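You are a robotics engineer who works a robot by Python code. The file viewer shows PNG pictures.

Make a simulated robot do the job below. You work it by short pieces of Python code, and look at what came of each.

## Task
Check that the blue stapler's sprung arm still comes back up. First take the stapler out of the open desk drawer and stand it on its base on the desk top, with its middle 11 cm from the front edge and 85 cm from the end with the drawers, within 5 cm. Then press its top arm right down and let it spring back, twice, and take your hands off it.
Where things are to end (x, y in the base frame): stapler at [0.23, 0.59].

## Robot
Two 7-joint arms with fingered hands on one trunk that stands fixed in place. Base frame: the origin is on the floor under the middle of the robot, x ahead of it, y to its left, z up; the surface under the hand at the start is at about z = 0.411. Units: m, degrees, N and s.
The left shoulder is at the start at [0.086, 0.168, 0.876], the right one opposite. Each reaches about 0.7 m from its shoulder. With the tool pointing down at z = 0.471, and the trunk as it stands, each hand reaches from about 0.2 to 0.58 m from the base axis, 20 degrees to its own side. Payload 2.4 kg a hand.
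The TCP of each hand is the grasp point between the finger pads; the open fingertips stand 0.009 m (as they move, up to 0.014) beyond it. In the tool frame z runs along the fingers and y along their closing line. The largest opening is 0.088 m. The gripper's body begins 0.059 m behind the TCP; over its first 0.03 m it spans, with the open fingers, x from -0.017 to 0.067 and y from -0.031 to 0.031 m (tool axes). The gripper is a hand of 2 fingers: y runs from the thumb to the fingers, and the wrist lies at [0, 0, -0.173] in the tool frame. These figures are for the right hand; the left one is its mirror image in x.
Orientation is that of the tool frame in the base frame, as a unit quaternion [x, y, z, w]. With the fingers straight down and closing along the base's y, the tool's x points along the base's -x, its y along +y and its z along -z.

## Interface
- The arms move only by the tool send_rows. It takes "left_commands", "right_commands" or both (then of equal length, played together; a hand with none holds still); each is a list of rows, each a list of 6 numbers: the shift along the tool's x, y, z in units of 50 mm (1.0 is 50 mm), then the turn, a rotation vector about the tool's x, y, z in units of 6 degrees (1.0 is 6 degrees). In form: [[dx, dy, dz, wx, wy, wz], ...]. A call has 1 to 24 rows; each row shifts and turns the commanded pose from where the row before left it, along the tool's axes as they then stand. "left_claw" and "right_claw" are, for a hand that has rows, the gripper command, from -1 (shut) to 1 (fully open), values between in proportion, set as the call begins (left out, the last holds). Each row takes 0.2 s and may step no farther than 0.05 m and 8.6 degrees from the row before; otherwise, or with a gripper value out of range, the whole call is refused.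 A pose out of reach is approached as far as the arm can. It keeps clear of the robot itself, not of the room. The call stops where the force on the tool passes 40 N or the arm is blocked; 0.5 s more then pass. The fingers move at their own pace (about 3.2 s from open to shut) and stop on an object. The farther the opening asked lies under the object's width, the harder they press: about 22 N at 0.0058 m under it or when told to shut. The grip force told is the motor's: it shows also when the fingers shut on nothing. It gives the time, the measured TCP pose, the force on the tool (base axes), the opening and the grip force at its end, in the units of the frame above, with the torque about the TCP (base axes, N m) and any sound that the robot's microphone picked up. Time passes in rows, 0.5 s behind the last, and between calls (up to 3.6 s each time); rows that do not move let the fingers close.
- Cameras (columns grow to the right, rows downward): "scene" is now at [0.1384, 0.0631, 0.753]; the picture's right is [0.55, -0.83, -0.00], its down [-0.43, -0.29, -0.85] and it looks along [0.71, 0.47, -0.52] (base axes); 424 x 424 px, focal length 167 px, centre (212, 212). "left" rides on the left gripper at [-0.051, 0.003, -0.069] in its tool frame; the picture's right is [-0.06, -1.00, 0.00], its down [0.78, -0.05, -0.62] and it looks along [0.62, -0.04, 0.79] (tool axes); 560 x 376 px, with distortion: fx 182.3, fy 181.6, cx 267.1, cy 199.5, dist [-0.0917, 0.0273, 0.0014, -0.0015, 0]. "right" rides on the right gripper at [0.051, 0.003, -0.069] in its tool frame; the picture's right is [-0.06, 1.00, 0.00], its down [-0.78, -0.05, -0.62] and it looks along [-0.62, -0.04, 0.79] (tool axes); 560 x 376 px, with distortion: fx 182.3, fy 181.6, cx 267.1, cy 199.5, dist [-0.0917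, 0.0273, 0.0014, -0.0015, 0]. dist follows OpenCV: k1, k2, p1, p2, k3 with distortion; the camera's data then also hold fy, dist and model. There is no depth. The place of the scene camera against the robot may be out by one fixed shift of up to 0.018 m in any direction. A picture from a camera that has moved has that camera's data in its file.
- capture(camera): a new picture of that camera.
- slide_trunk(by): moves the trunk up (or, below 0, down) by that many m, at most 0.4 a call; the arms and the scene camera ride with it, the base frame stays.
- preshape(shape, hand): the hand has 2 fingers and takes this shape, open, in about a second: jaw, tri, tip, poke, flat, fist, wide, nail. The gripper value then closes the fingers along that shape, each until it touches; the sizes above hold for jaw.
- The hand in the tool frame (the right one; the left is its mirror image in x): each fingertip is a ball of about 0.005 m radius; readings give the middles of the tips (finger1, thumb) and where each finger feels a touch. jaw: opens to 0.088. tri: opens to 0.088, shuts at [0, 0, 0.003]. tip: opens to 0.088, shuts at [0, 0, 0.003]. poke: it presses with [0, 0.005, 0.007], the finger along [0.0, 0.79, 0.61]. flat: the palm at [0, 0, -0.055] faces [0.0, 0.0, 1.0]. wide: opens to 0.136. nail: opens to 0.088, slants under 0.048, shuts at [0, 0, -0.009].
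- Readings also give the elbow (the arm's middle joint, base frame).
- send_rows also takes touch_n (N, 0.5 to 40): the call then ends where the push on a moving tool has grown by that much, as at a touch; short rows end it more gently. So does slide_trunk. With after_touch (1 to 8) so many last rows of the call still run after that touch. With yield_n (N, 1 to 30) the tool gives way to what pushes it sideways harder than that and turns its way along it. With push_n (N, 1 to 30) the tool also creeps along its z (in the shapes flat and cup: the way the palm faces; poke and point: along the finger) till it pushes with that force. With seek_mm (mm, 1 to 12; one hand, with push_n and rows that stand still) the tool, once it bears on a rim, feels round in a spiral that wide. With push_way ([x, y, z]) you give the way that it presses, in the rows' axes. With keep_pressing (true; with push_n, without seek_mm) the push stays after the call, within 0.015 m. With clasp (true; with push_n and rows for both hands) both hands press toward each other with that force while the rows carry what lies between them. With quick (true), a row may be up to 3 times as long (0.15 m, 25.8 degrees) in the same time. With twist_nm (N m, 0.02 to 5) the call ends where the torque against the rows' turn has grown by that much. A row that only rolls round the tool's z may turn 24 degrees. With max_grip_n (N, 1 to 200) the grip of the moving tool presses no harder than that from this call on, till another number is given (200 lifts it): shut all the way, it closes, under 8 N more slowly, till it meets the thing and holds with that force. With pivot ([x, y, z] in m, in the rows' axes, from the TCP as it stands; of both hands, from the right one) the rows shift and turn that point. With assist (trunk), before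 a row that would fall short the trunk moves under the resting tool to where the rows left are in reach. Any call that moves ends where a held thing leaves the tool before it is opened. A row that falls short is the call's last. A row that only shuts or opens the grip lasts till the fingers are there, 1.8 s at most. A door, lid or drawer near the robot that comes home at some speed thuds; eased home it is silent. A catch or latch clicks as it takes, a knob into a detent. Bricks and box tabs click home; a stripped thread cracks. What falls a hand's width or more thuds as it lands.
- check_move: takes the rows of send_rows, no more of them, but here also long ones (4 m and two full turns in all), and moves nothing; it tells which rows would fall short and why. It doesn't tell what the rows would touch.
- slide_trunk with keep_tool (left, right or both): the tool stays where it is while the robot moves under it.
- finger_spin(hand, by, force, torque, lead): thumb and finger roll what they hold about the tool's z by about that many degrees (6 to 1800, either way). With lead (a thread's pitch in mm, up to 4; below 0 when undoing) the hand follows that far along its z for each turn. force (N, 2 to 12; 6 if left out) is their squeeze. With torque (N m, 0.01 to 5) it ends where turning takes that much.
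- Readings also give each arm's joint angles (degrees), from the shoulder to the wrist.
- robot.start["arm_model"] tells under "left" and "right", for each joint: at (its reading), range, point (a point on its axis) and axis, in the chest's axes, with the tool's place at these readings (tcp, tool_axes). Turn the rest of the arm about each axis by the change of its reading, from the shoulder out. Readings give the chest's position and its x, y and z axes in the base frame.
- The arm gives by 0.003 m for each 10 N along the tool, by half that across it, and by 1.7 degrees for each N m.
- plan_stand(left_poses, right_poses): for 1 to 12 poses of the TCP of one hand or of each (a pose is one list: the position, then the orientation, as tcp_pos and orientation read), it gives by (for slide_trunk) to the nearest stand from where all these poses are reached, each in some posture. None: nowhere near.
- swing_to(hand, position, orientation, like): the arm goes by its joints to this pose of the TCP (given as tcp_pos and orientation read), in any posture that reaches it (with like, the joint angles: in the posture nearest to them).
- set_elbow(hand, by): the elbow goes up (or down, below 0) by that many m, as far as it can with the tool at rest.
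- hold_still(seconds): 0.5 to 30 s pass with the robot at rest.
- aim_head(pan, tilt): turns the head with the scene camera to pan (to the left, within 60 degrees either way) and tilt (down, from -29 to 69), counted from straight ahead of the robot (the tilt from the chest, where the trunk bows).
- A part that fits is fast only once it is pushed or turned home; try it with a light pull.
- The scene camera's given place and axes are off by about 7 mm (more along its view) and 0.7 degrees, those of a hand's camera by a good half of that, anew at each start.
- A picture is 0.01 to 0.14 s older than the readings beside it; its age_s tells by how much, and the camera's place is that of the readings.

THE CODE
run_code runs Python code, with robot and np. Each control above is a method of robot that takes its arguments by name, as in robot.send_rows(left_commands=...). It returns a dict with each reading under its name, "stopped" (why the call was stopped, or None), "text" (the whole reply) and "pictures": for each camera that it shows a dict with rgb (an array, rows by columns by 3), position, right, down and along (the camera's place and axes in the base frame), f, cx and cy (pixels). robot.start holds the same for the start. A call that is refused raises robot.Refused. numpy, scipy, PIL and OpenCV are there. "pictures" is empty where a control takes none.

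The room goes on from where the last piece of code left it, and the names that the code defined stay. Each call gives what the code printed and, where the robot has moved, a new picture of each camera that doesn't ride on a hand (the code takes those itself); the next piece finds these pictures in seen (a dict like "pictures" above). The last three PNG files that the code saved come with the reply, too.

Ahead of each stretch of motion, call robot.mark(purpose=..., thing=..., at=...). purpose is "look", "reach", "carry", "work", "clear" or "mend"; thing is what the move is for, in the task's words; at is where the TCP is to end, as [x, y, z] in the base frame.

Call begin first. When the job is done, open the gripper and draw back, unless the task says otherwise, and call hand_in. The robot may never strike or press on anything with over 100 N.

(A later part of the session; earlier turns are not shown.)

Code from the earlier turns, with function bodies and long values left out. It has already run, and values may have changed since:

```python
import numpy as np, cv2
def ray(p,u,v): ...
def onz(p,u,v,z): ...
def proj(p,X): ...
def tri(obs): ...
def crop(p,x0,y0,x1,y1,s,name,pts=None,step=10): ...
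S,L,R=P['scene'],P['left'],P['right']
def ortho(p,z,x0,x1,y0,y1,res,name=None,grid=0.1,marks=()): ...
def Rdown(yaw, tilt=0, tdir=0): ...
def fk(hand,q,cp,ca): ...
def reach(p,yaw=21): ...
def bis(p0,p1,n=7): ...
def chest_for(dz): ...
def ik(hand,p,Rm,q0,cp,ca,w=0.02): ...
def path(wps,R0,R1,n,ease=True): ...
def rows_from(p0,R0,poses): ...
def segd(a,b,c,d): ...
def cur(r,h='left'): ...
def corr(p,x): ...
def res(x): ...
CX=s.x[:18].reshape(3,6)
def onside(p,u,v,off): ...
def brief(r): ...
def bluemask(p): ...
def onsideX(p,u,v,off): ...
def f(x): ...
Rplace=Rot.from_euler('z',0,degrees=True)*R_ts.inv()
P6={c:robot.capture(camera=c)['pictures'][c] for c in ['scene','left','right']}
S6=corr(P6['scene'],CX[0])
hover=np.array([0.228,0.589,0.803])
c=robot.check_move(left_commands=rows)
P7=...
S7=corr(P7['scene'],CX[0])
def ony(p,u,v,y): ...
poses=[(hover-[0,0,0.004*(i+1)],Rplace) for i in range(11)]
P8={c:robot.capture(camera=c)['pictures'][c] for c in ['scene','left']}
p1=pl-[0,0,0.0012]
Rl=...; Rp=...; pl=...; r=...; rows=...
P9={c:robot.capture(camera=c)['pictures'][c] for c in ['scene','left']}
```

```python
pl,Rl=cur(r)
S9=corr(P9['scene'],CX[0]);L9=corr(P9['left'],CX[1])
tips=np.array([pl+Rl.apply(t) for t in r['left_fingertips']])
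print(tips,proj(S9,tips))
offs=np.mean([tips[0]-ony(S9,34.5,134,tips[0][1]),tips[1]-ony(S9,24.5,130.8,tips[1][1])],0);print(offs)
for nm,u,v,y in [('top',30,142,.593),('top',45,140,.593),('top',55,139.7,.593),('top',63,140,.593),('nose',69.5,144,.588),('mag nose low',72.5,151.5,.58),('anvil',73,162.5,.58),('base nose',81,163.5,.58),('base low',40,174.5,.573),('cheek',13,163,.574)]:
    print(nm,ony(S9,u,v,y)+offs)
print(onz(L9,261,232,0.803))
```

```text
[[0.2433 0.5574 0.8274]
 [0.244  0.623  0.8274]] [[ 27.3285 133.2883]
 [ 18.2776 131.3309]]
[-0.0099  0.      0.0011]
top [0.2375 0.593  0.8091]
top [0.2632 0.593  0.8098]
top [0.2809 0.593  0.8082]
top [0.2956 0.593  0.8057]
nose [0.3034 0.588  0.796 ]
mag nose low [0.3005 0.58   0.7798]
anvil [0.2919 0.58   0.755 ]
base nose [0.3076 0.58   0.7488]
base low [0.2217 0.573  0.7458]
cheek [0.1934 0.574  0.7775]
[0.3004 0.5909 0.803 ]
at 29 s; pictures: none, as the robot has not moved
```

```python
top=np.array([0.275,0.5905,0.823])
robot.mark(purpose='reach',thing="stapler's top arm",at=[float(v) for v in top])
r=robot.send_rows(left_commands=rows_from(pl,Rl,path([pl,(0.264,0.5903,0.829),top],Rl,Rp,8)),left_claw=-1);brief(r)
robot.mark(purpose='work',thing="stapler's top arm",at=[0.28,0.5905,0.794])
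def presspt(z): return np.array([0.275+0.005*np.clip((0.816-z)/0.024,0,1),0.5905,z])
zs=np.arange(0.820,0.7829,-0.003)
r=robot.send_rows(left_commands=rows_from(top,Rp,[(presspt(z),Rp) for z in zs]),touch_n=25);brief(r)
P10={c:robot.capture(camera=c)['pictures'][c] for c in ['scene','left']}
crop(P10['left'],0,0,560,376,2,'a.png',step=40)
crop(P10['scene'],0,100,110,210,9,'b.png')
```

```text
t: 30.8
left_tcp_pos: [0.2762, 0.5894, 0.8235]
left_orientation: [1.0, 0.0, 0.002, 0.0]
left_wrist_force: [-0.3, -1.5, 0.1]
left_moment: [0.06, -0.02, 0.0]
left_finger_gap: 0.0073
left_grip_force: 0.0
left_shape: jaw
left_fingertips: [[-0.0007, 0.0076, 0.0045], [0.001, -0.0099, 0.0033]]
left_joint angles: [84.6, 94.3, -71.7, 63.6, 89.9, -92.6, -120.5]
left_elbow: [0.0724, 0.4407, 0.9871]
left joints allow a turn about the tool's z of: [50.0, -290.0]
stopped None
t: 34.2
left_tcp_pos: [0.2811, 0.5901, 0.7954]
left_orientation: [1.0, 0.0, 0.002, -0.003]
left_wrist_force: [1.9, 1.6, 6.7]
left_moment: [0.0, 0.05, 0.01]
left_finger_gap: 0.0
left_grip_force: 22.4
left_shape: jaw
left_fingertips: [[0.0004, 0.001, 0.0015], [0.0, -0.0026, 0.0017]]
left_joint angles: [81.1, 93.4, -74.8, 62.9, 92.7, -86.5, -120.3]
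left_elbow: [0.0755, 0.4377, 0.9803]
left joints allow a turn about the tool's z of: [50.0, -290.0]
heard: thud
stopped in row 13 (left hand): the force on the tool changed by as much as was asked; the commanded pose now lies on the row's line, as far along as the tool got
stopped stopped in row 13 (left hand): the force on the tool changed by as much as was asked; the commanded pose now lies on the row's line, as far along as the tool got
at 34 s; pictures: scene, a.png, b.png
```

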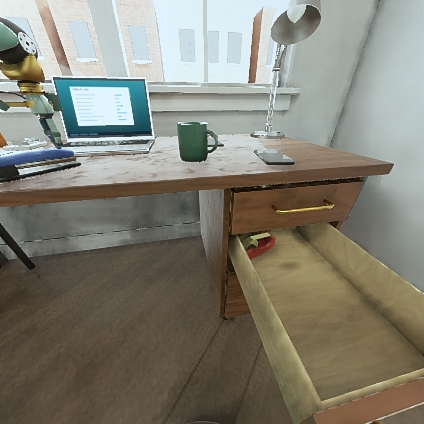

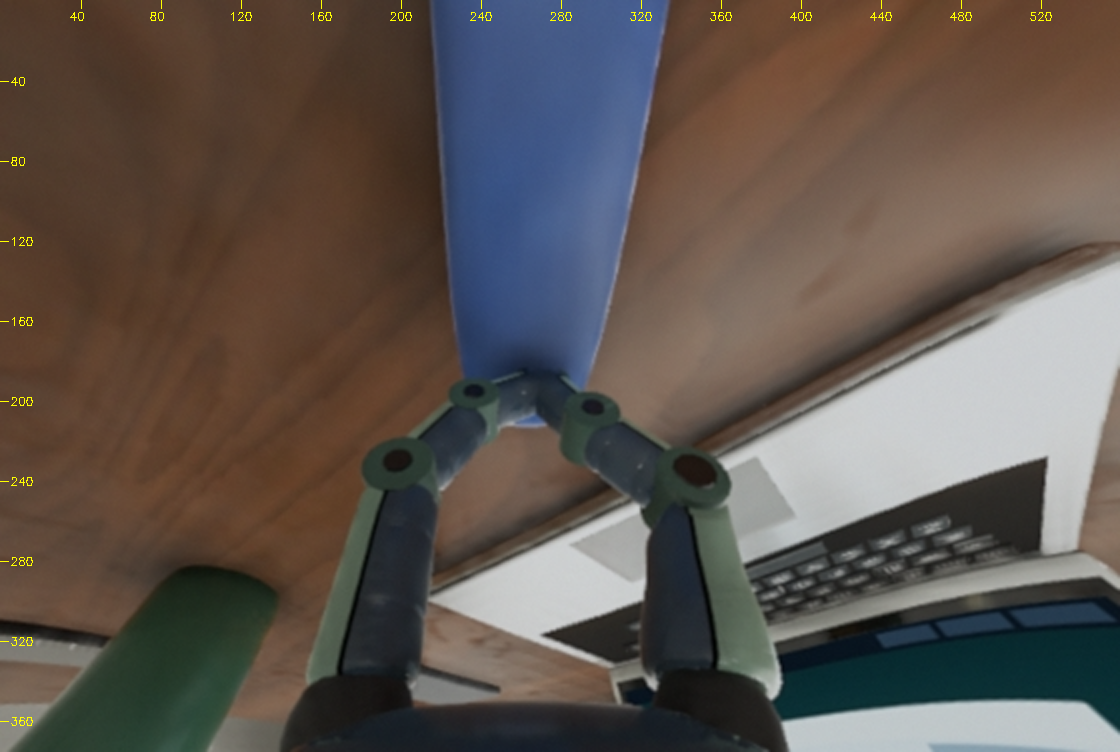

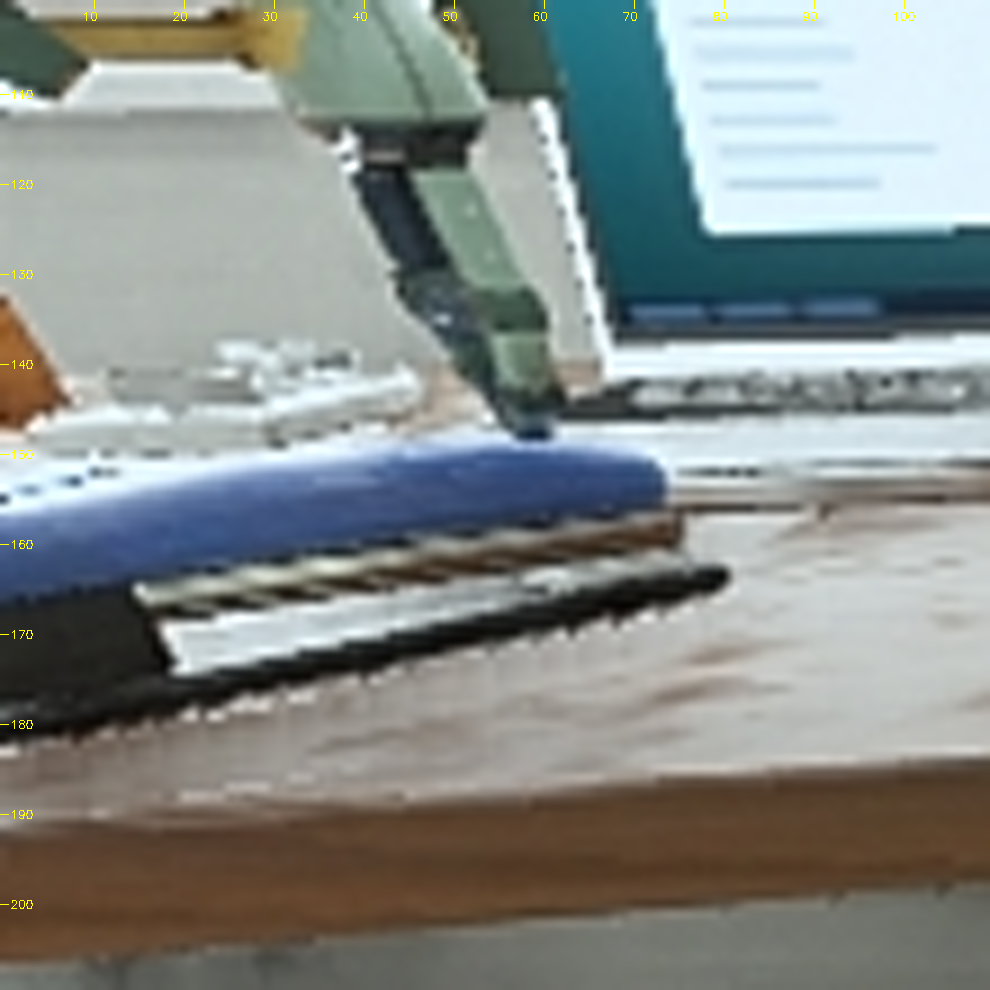

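```python
pl,Rl=cur(r)
robot.mark(purpose='work',thing="stapler's top arm",at=[float(v) for v in top])
r=robot.send_rows(left_commands=rows_from(pl,Rl,[(presspt(z),Rp) for z in (0.801,0.809,0.817,0.823)]));brief(r)
P11={c:robot.capture(camera=c)['pictures'][c] for c in ['scene','left']}
crop(P11['scene'],0,100,110,210,9,'a.png')
d=lambda A,B:np.abs(A['scene']['rgb'][146:180,20:85].astype(float)-B['scene']['rgb'][146:180,20:85]).mean()
print('diff to up',d(P11,P9),'diff to down',d(P11,P10))
if d(P11,P9)<0.6*d(P11,P10):
    robot.mark(purpose='work',thing="stapler's top arm",at=[0.28,0.5905,0.792])
    pl,Rl=cur(r)
    zs=[0.818,0.813,0.808,0.803,0.799,0.795,0.7925,0.7905,0.789,0.7875,0.786]
    r=robot.send_rows(left_commands=rows_from(pl,Rl,[(presspt(z),Rp) for z in zs]),touch_n=30);brief(r)
    P12={c:robot.capture(camera=c)['pictures'][c] for c in ['scene','left']}
    crop(P12['scene'],0,100,110,210,9,'b.png')
```

```text
t: 35.5
left_tcp_pos: [0.2738, 0.5907, 0.8216]
left_orientation: [1.0, 0.001, -0.002, 0.0]
left_wrist_force: [-0.9, -0.1, 0.0]
left_moment: [-0.02, 0.03, -0.01]
left_finger_gap: 0.0
left_grip_force: 10.0
left_shape: jaw
left_fingertips: [[-0.0005, 0.0025, 0.0048], [-0.0003, 0.0011, 0.0004]]
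left_joint angles: [83.0, 94.5, -71.0, 63.6, 90.3, -92.3, -120.5]
left_elbow: [0.0723, 0.4383, 0.9839]
left joints allow a turn about the tool's z of: [50.0, -290.0]
stopped None
diff to up 4.624886877828054 diff to down 42.6340874811463
t: 38.2
left_tcp_pos: [0.2813, 0.5892, 0.795]
left_orientation: [1.0, 0.002, 0.002, 0.002]
left_wrist_force: [2.3, 0.8, 22.5]
left_moment: [0.07, 0.05, 0.0]
left_finger_gap: 0.005
left_grip_force: 0.3
left_shape: jaw
left_fingertips: [[0.0001, -0.0004, 0.0011], [0.0008, -0.0054, 0.0006]]
left_touch: [[-0.002, -0.002, 0.0038], [-0.0023, -0.0049, 0.004]]
left_joint angles: [79.7, 92.8, -74.1, 61.7, 93.5, -86.2, -121.0]
left_elbow: [0.0808, 0.4386, 0.9825]
left joints allow a turn about the tool's z of: [50.0, -290.0]
heard: thud
stopped None
at 38 s; pictures: scene, a.png, b.png
```

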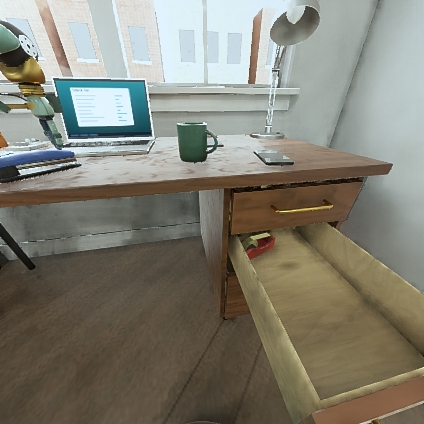

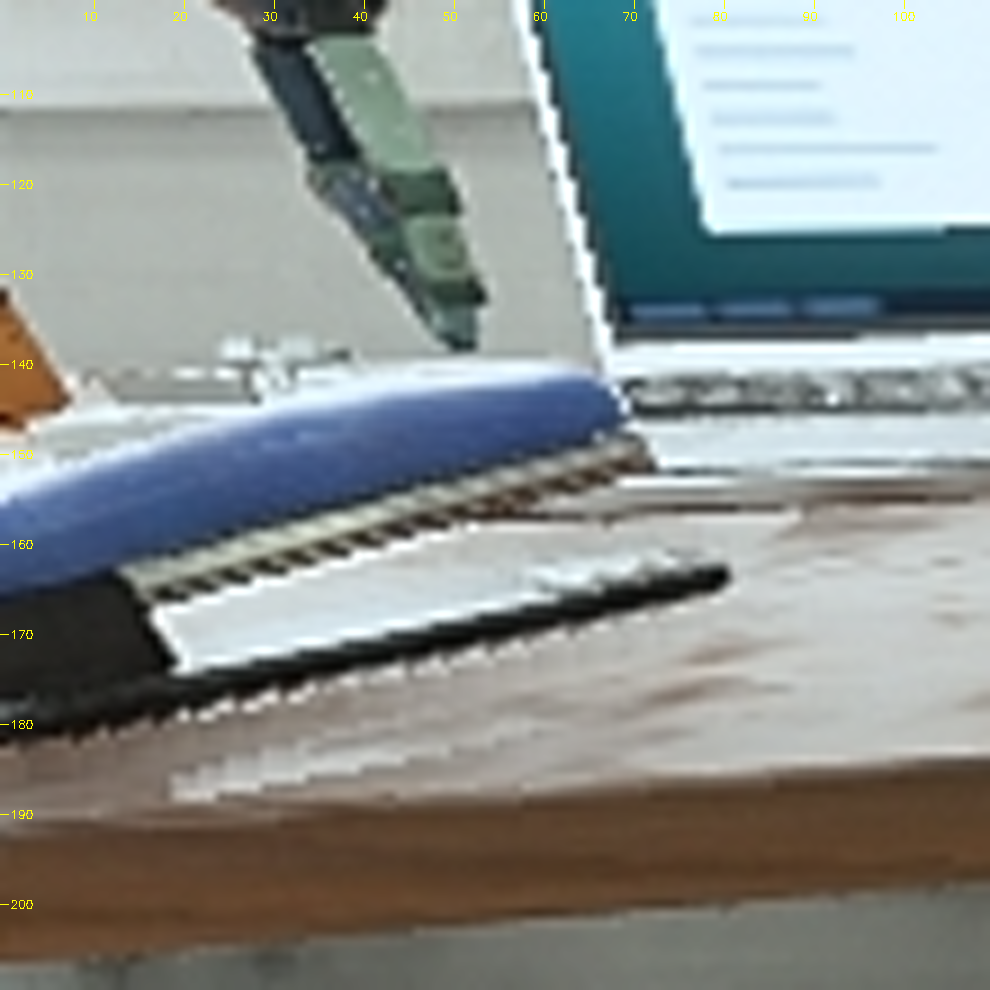

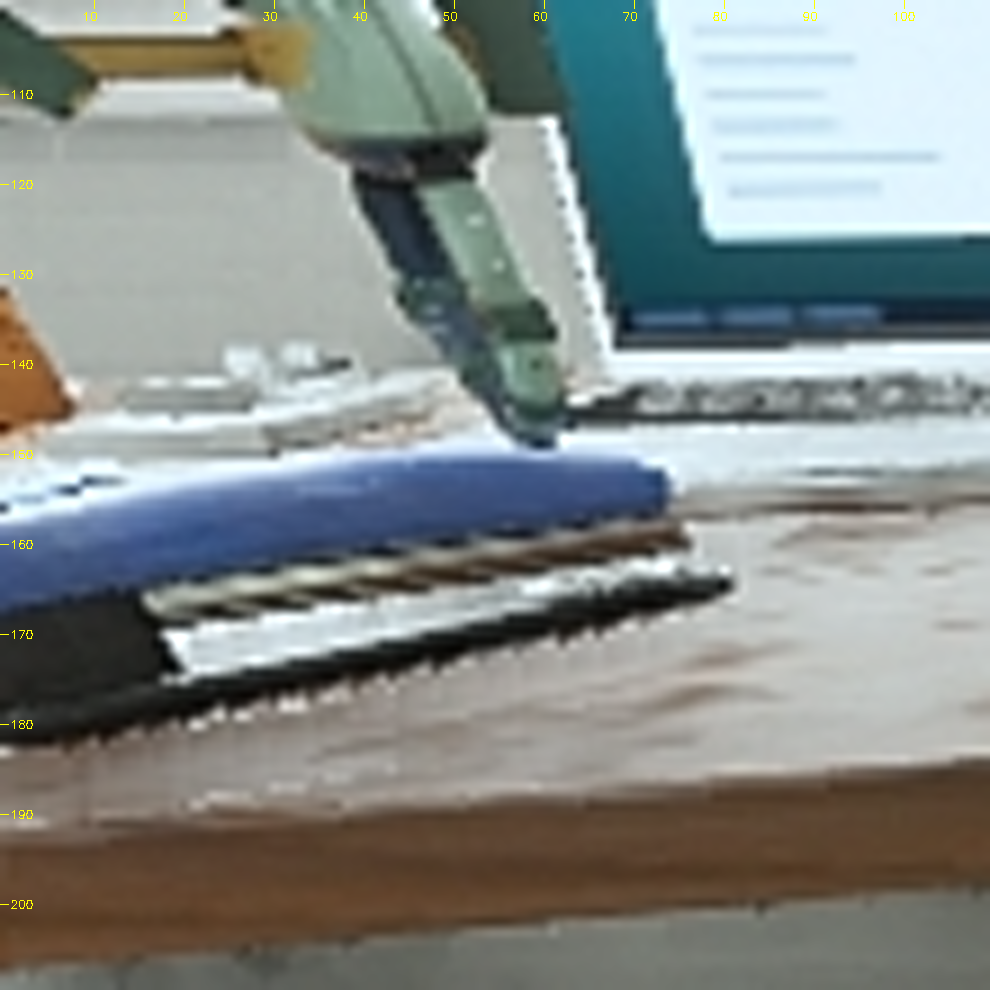

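```python
robot.mark(purpose='work',thing="stapler's top arm",at=[float(v) for v in top])
r=robot.send_rows(left_commands=rows_from(presspt(0.786),Rp,[(presspt(z),Rp) for z in (0.794,0.803,0.813,0.825)]));brief(r)
end=np.array([0.235,0.50,0.90])
robot.mark(purpose='clear',thing='blue stapler',at=[float(v) for v in end])
pl,Rl=cur(r)
rows=rows_from(pl,Rl,path([pl,(0.265,0.572,0.865),end],Rl,Rp,10))
c=robot.check_move(left_commands=rows);print(c['text'])
if c['text'].startswith('every row'):
    r=robot.send_rows(left_commands=rows,left_claw=1);brief(r)
P13={c:robot.capture(camera=c)['pictures'][c] for c in ['scene','left']}
print('diff to up',d(P13,P9),'diff to down',d(P13,P10))
crop(P13['scene'],0,100,110,210,9,'a.png')
crop(P13['scene'],0,0,424,424,3,'b.png',step=40)
ortho(corr(P13['left'],CX[1]),0.745,0.1,0.5,0.35,0.8,0.0005,'c.png',grid=0.05,marks=[(0.23,0.59)]);
```

```text
t: 39.5
left_tcp_pos: [0.2736, 0.5914, 0.8237]
left_orientation: [1.0, 0.0, 0.0, 0.004]
left_wrist_force: [0.4, 0.3, 1.4]
left_moment: [-0.01, -0.01, -0.01]
left_finger_gap: 0.0001
left_grip_force: 22.7
left_shape: jaw
left_fingertips: [[0.0002, 0.003, 0.0032], [-0.0006, 0.0003, 0.0]]
left_joint angles: [82.2, 94.1, -69.2, 62.7, 90.3, -93.2, -121.1]
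left_elbow: [0.0734, 0.4383, 0.9863]
left joints allow a turn about the tool's z of: [50.0, -290.0]
stopped None
every row is in reach
left fingertips at the last pose, as now bent (base frame): [[0.236, 0.497, 0.897], [0.236, 0.5, 0.901]]
t: 41.9
left_tcp_pos: [0.2371, 0.4991, 0.9004]
left_orientation: [1.0, 0.001, -0.002, 0.0]
left_wrist_force: [-0.6, -0.4, -1.4]
left_moment: [0.0, -0.02, -0.03]
left_finger_gap: 0.0881
left_grip_force: 0.1
left_shape: jaw
left_fingertips: [[0.0, 0.0461, 0.0061], [-0.0005, -0.0498, 0.0031]]
left_joint angles: [90.8, 108.6, -64.1, 97.6, 95.4, -106.5, -99.5]
left_elbow: [0.0049, 0.4293, 0.9995]
left joints allow a turn about the tool's z of: [70.0, -270.0]
stopped None
diff to up 21.741628959276017 diff to down 47.405731523378584
at 42 s; pictures: scene, a.png, b.png, c.png
```

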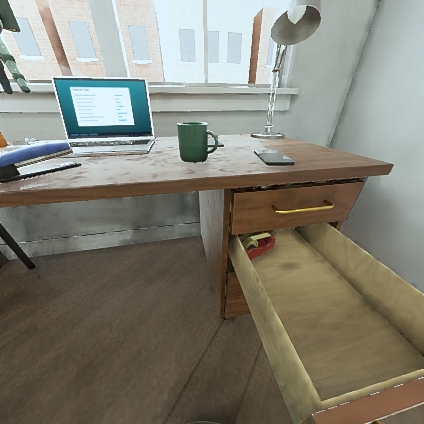

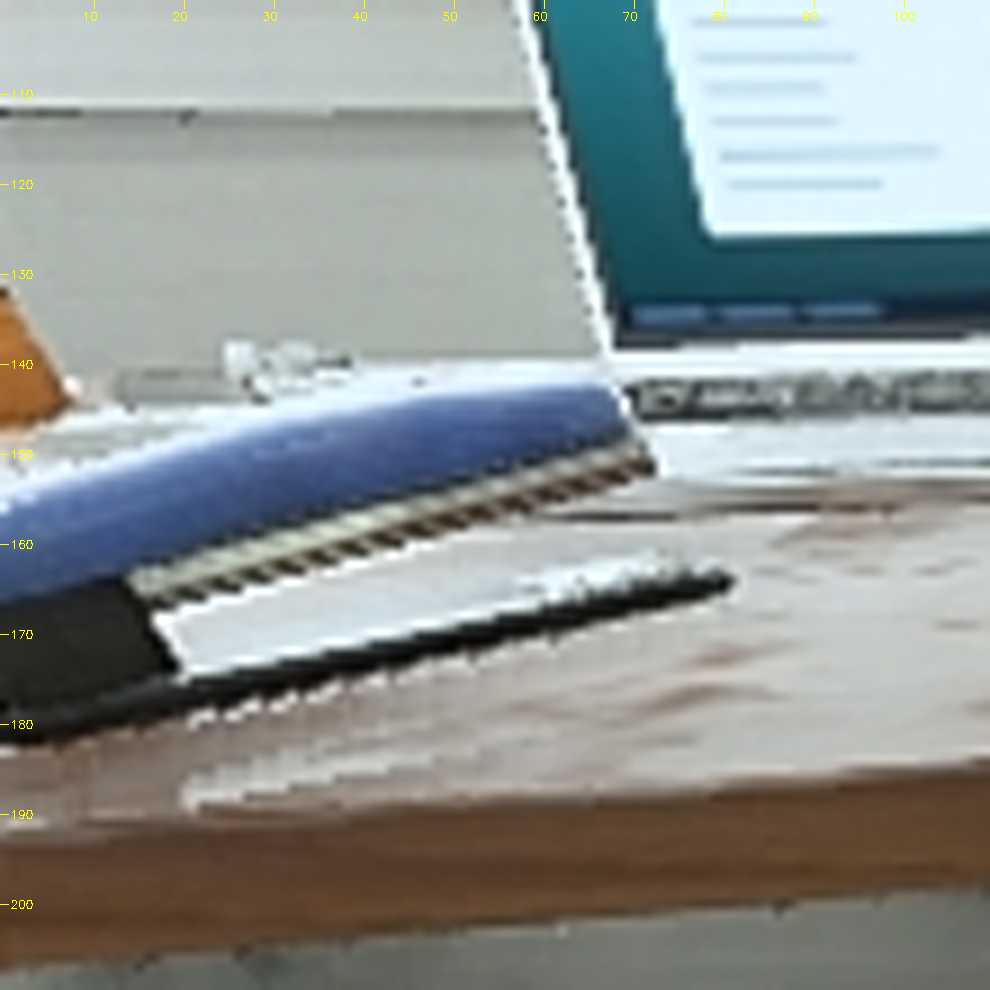

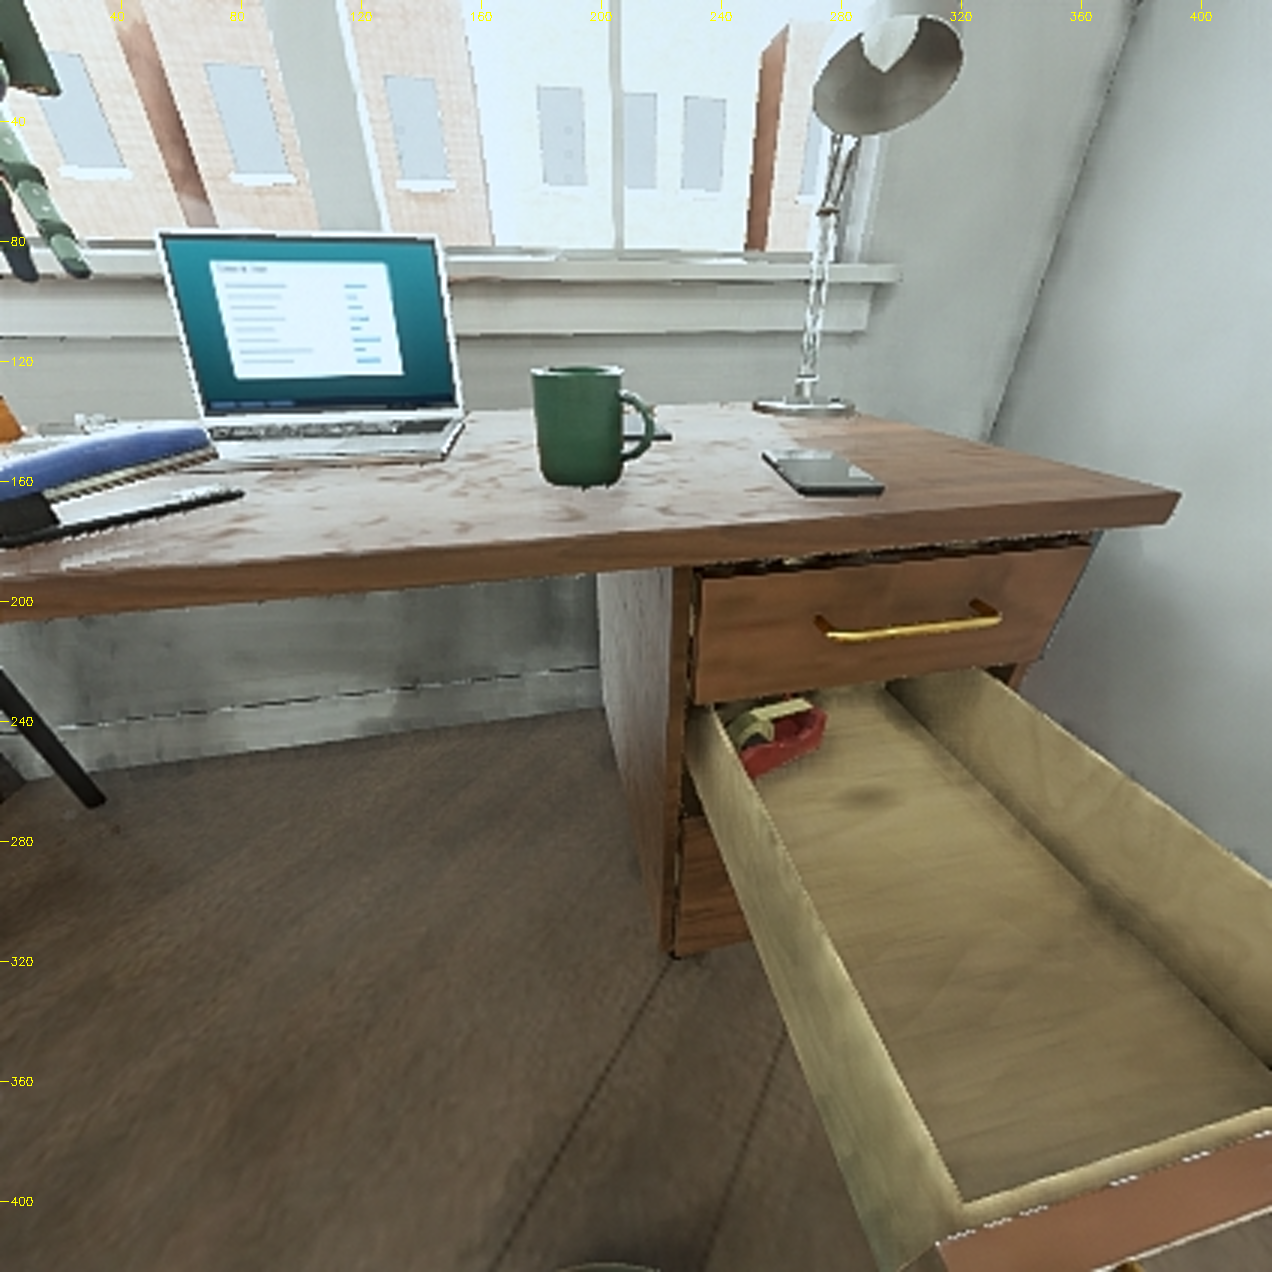

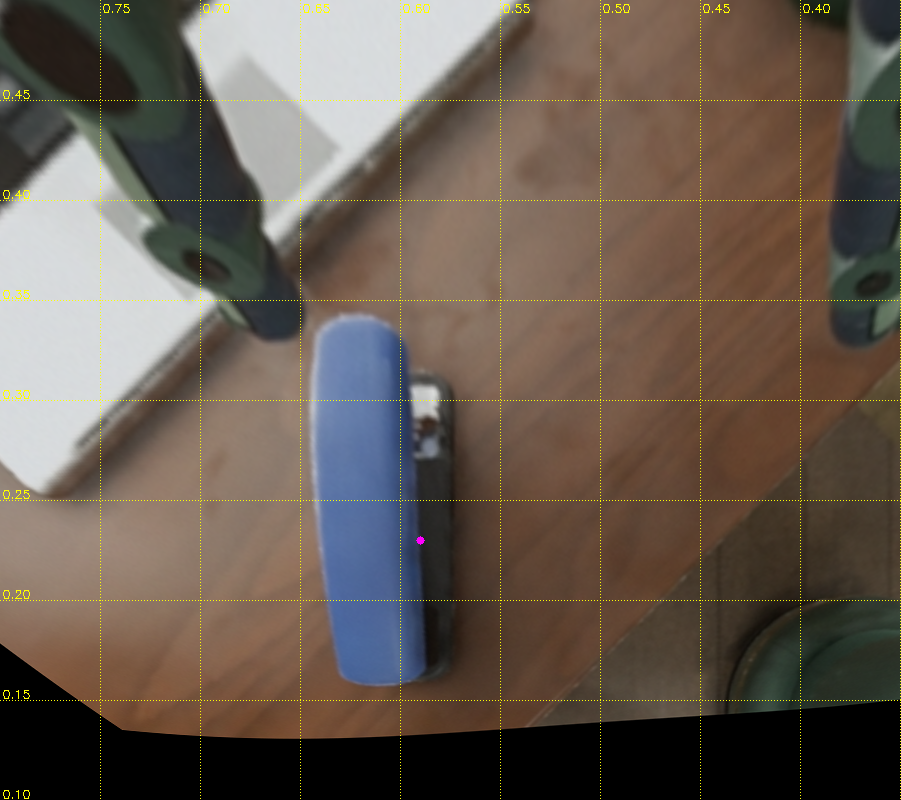

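Request:
hand_in()

```text
Handed in.
```

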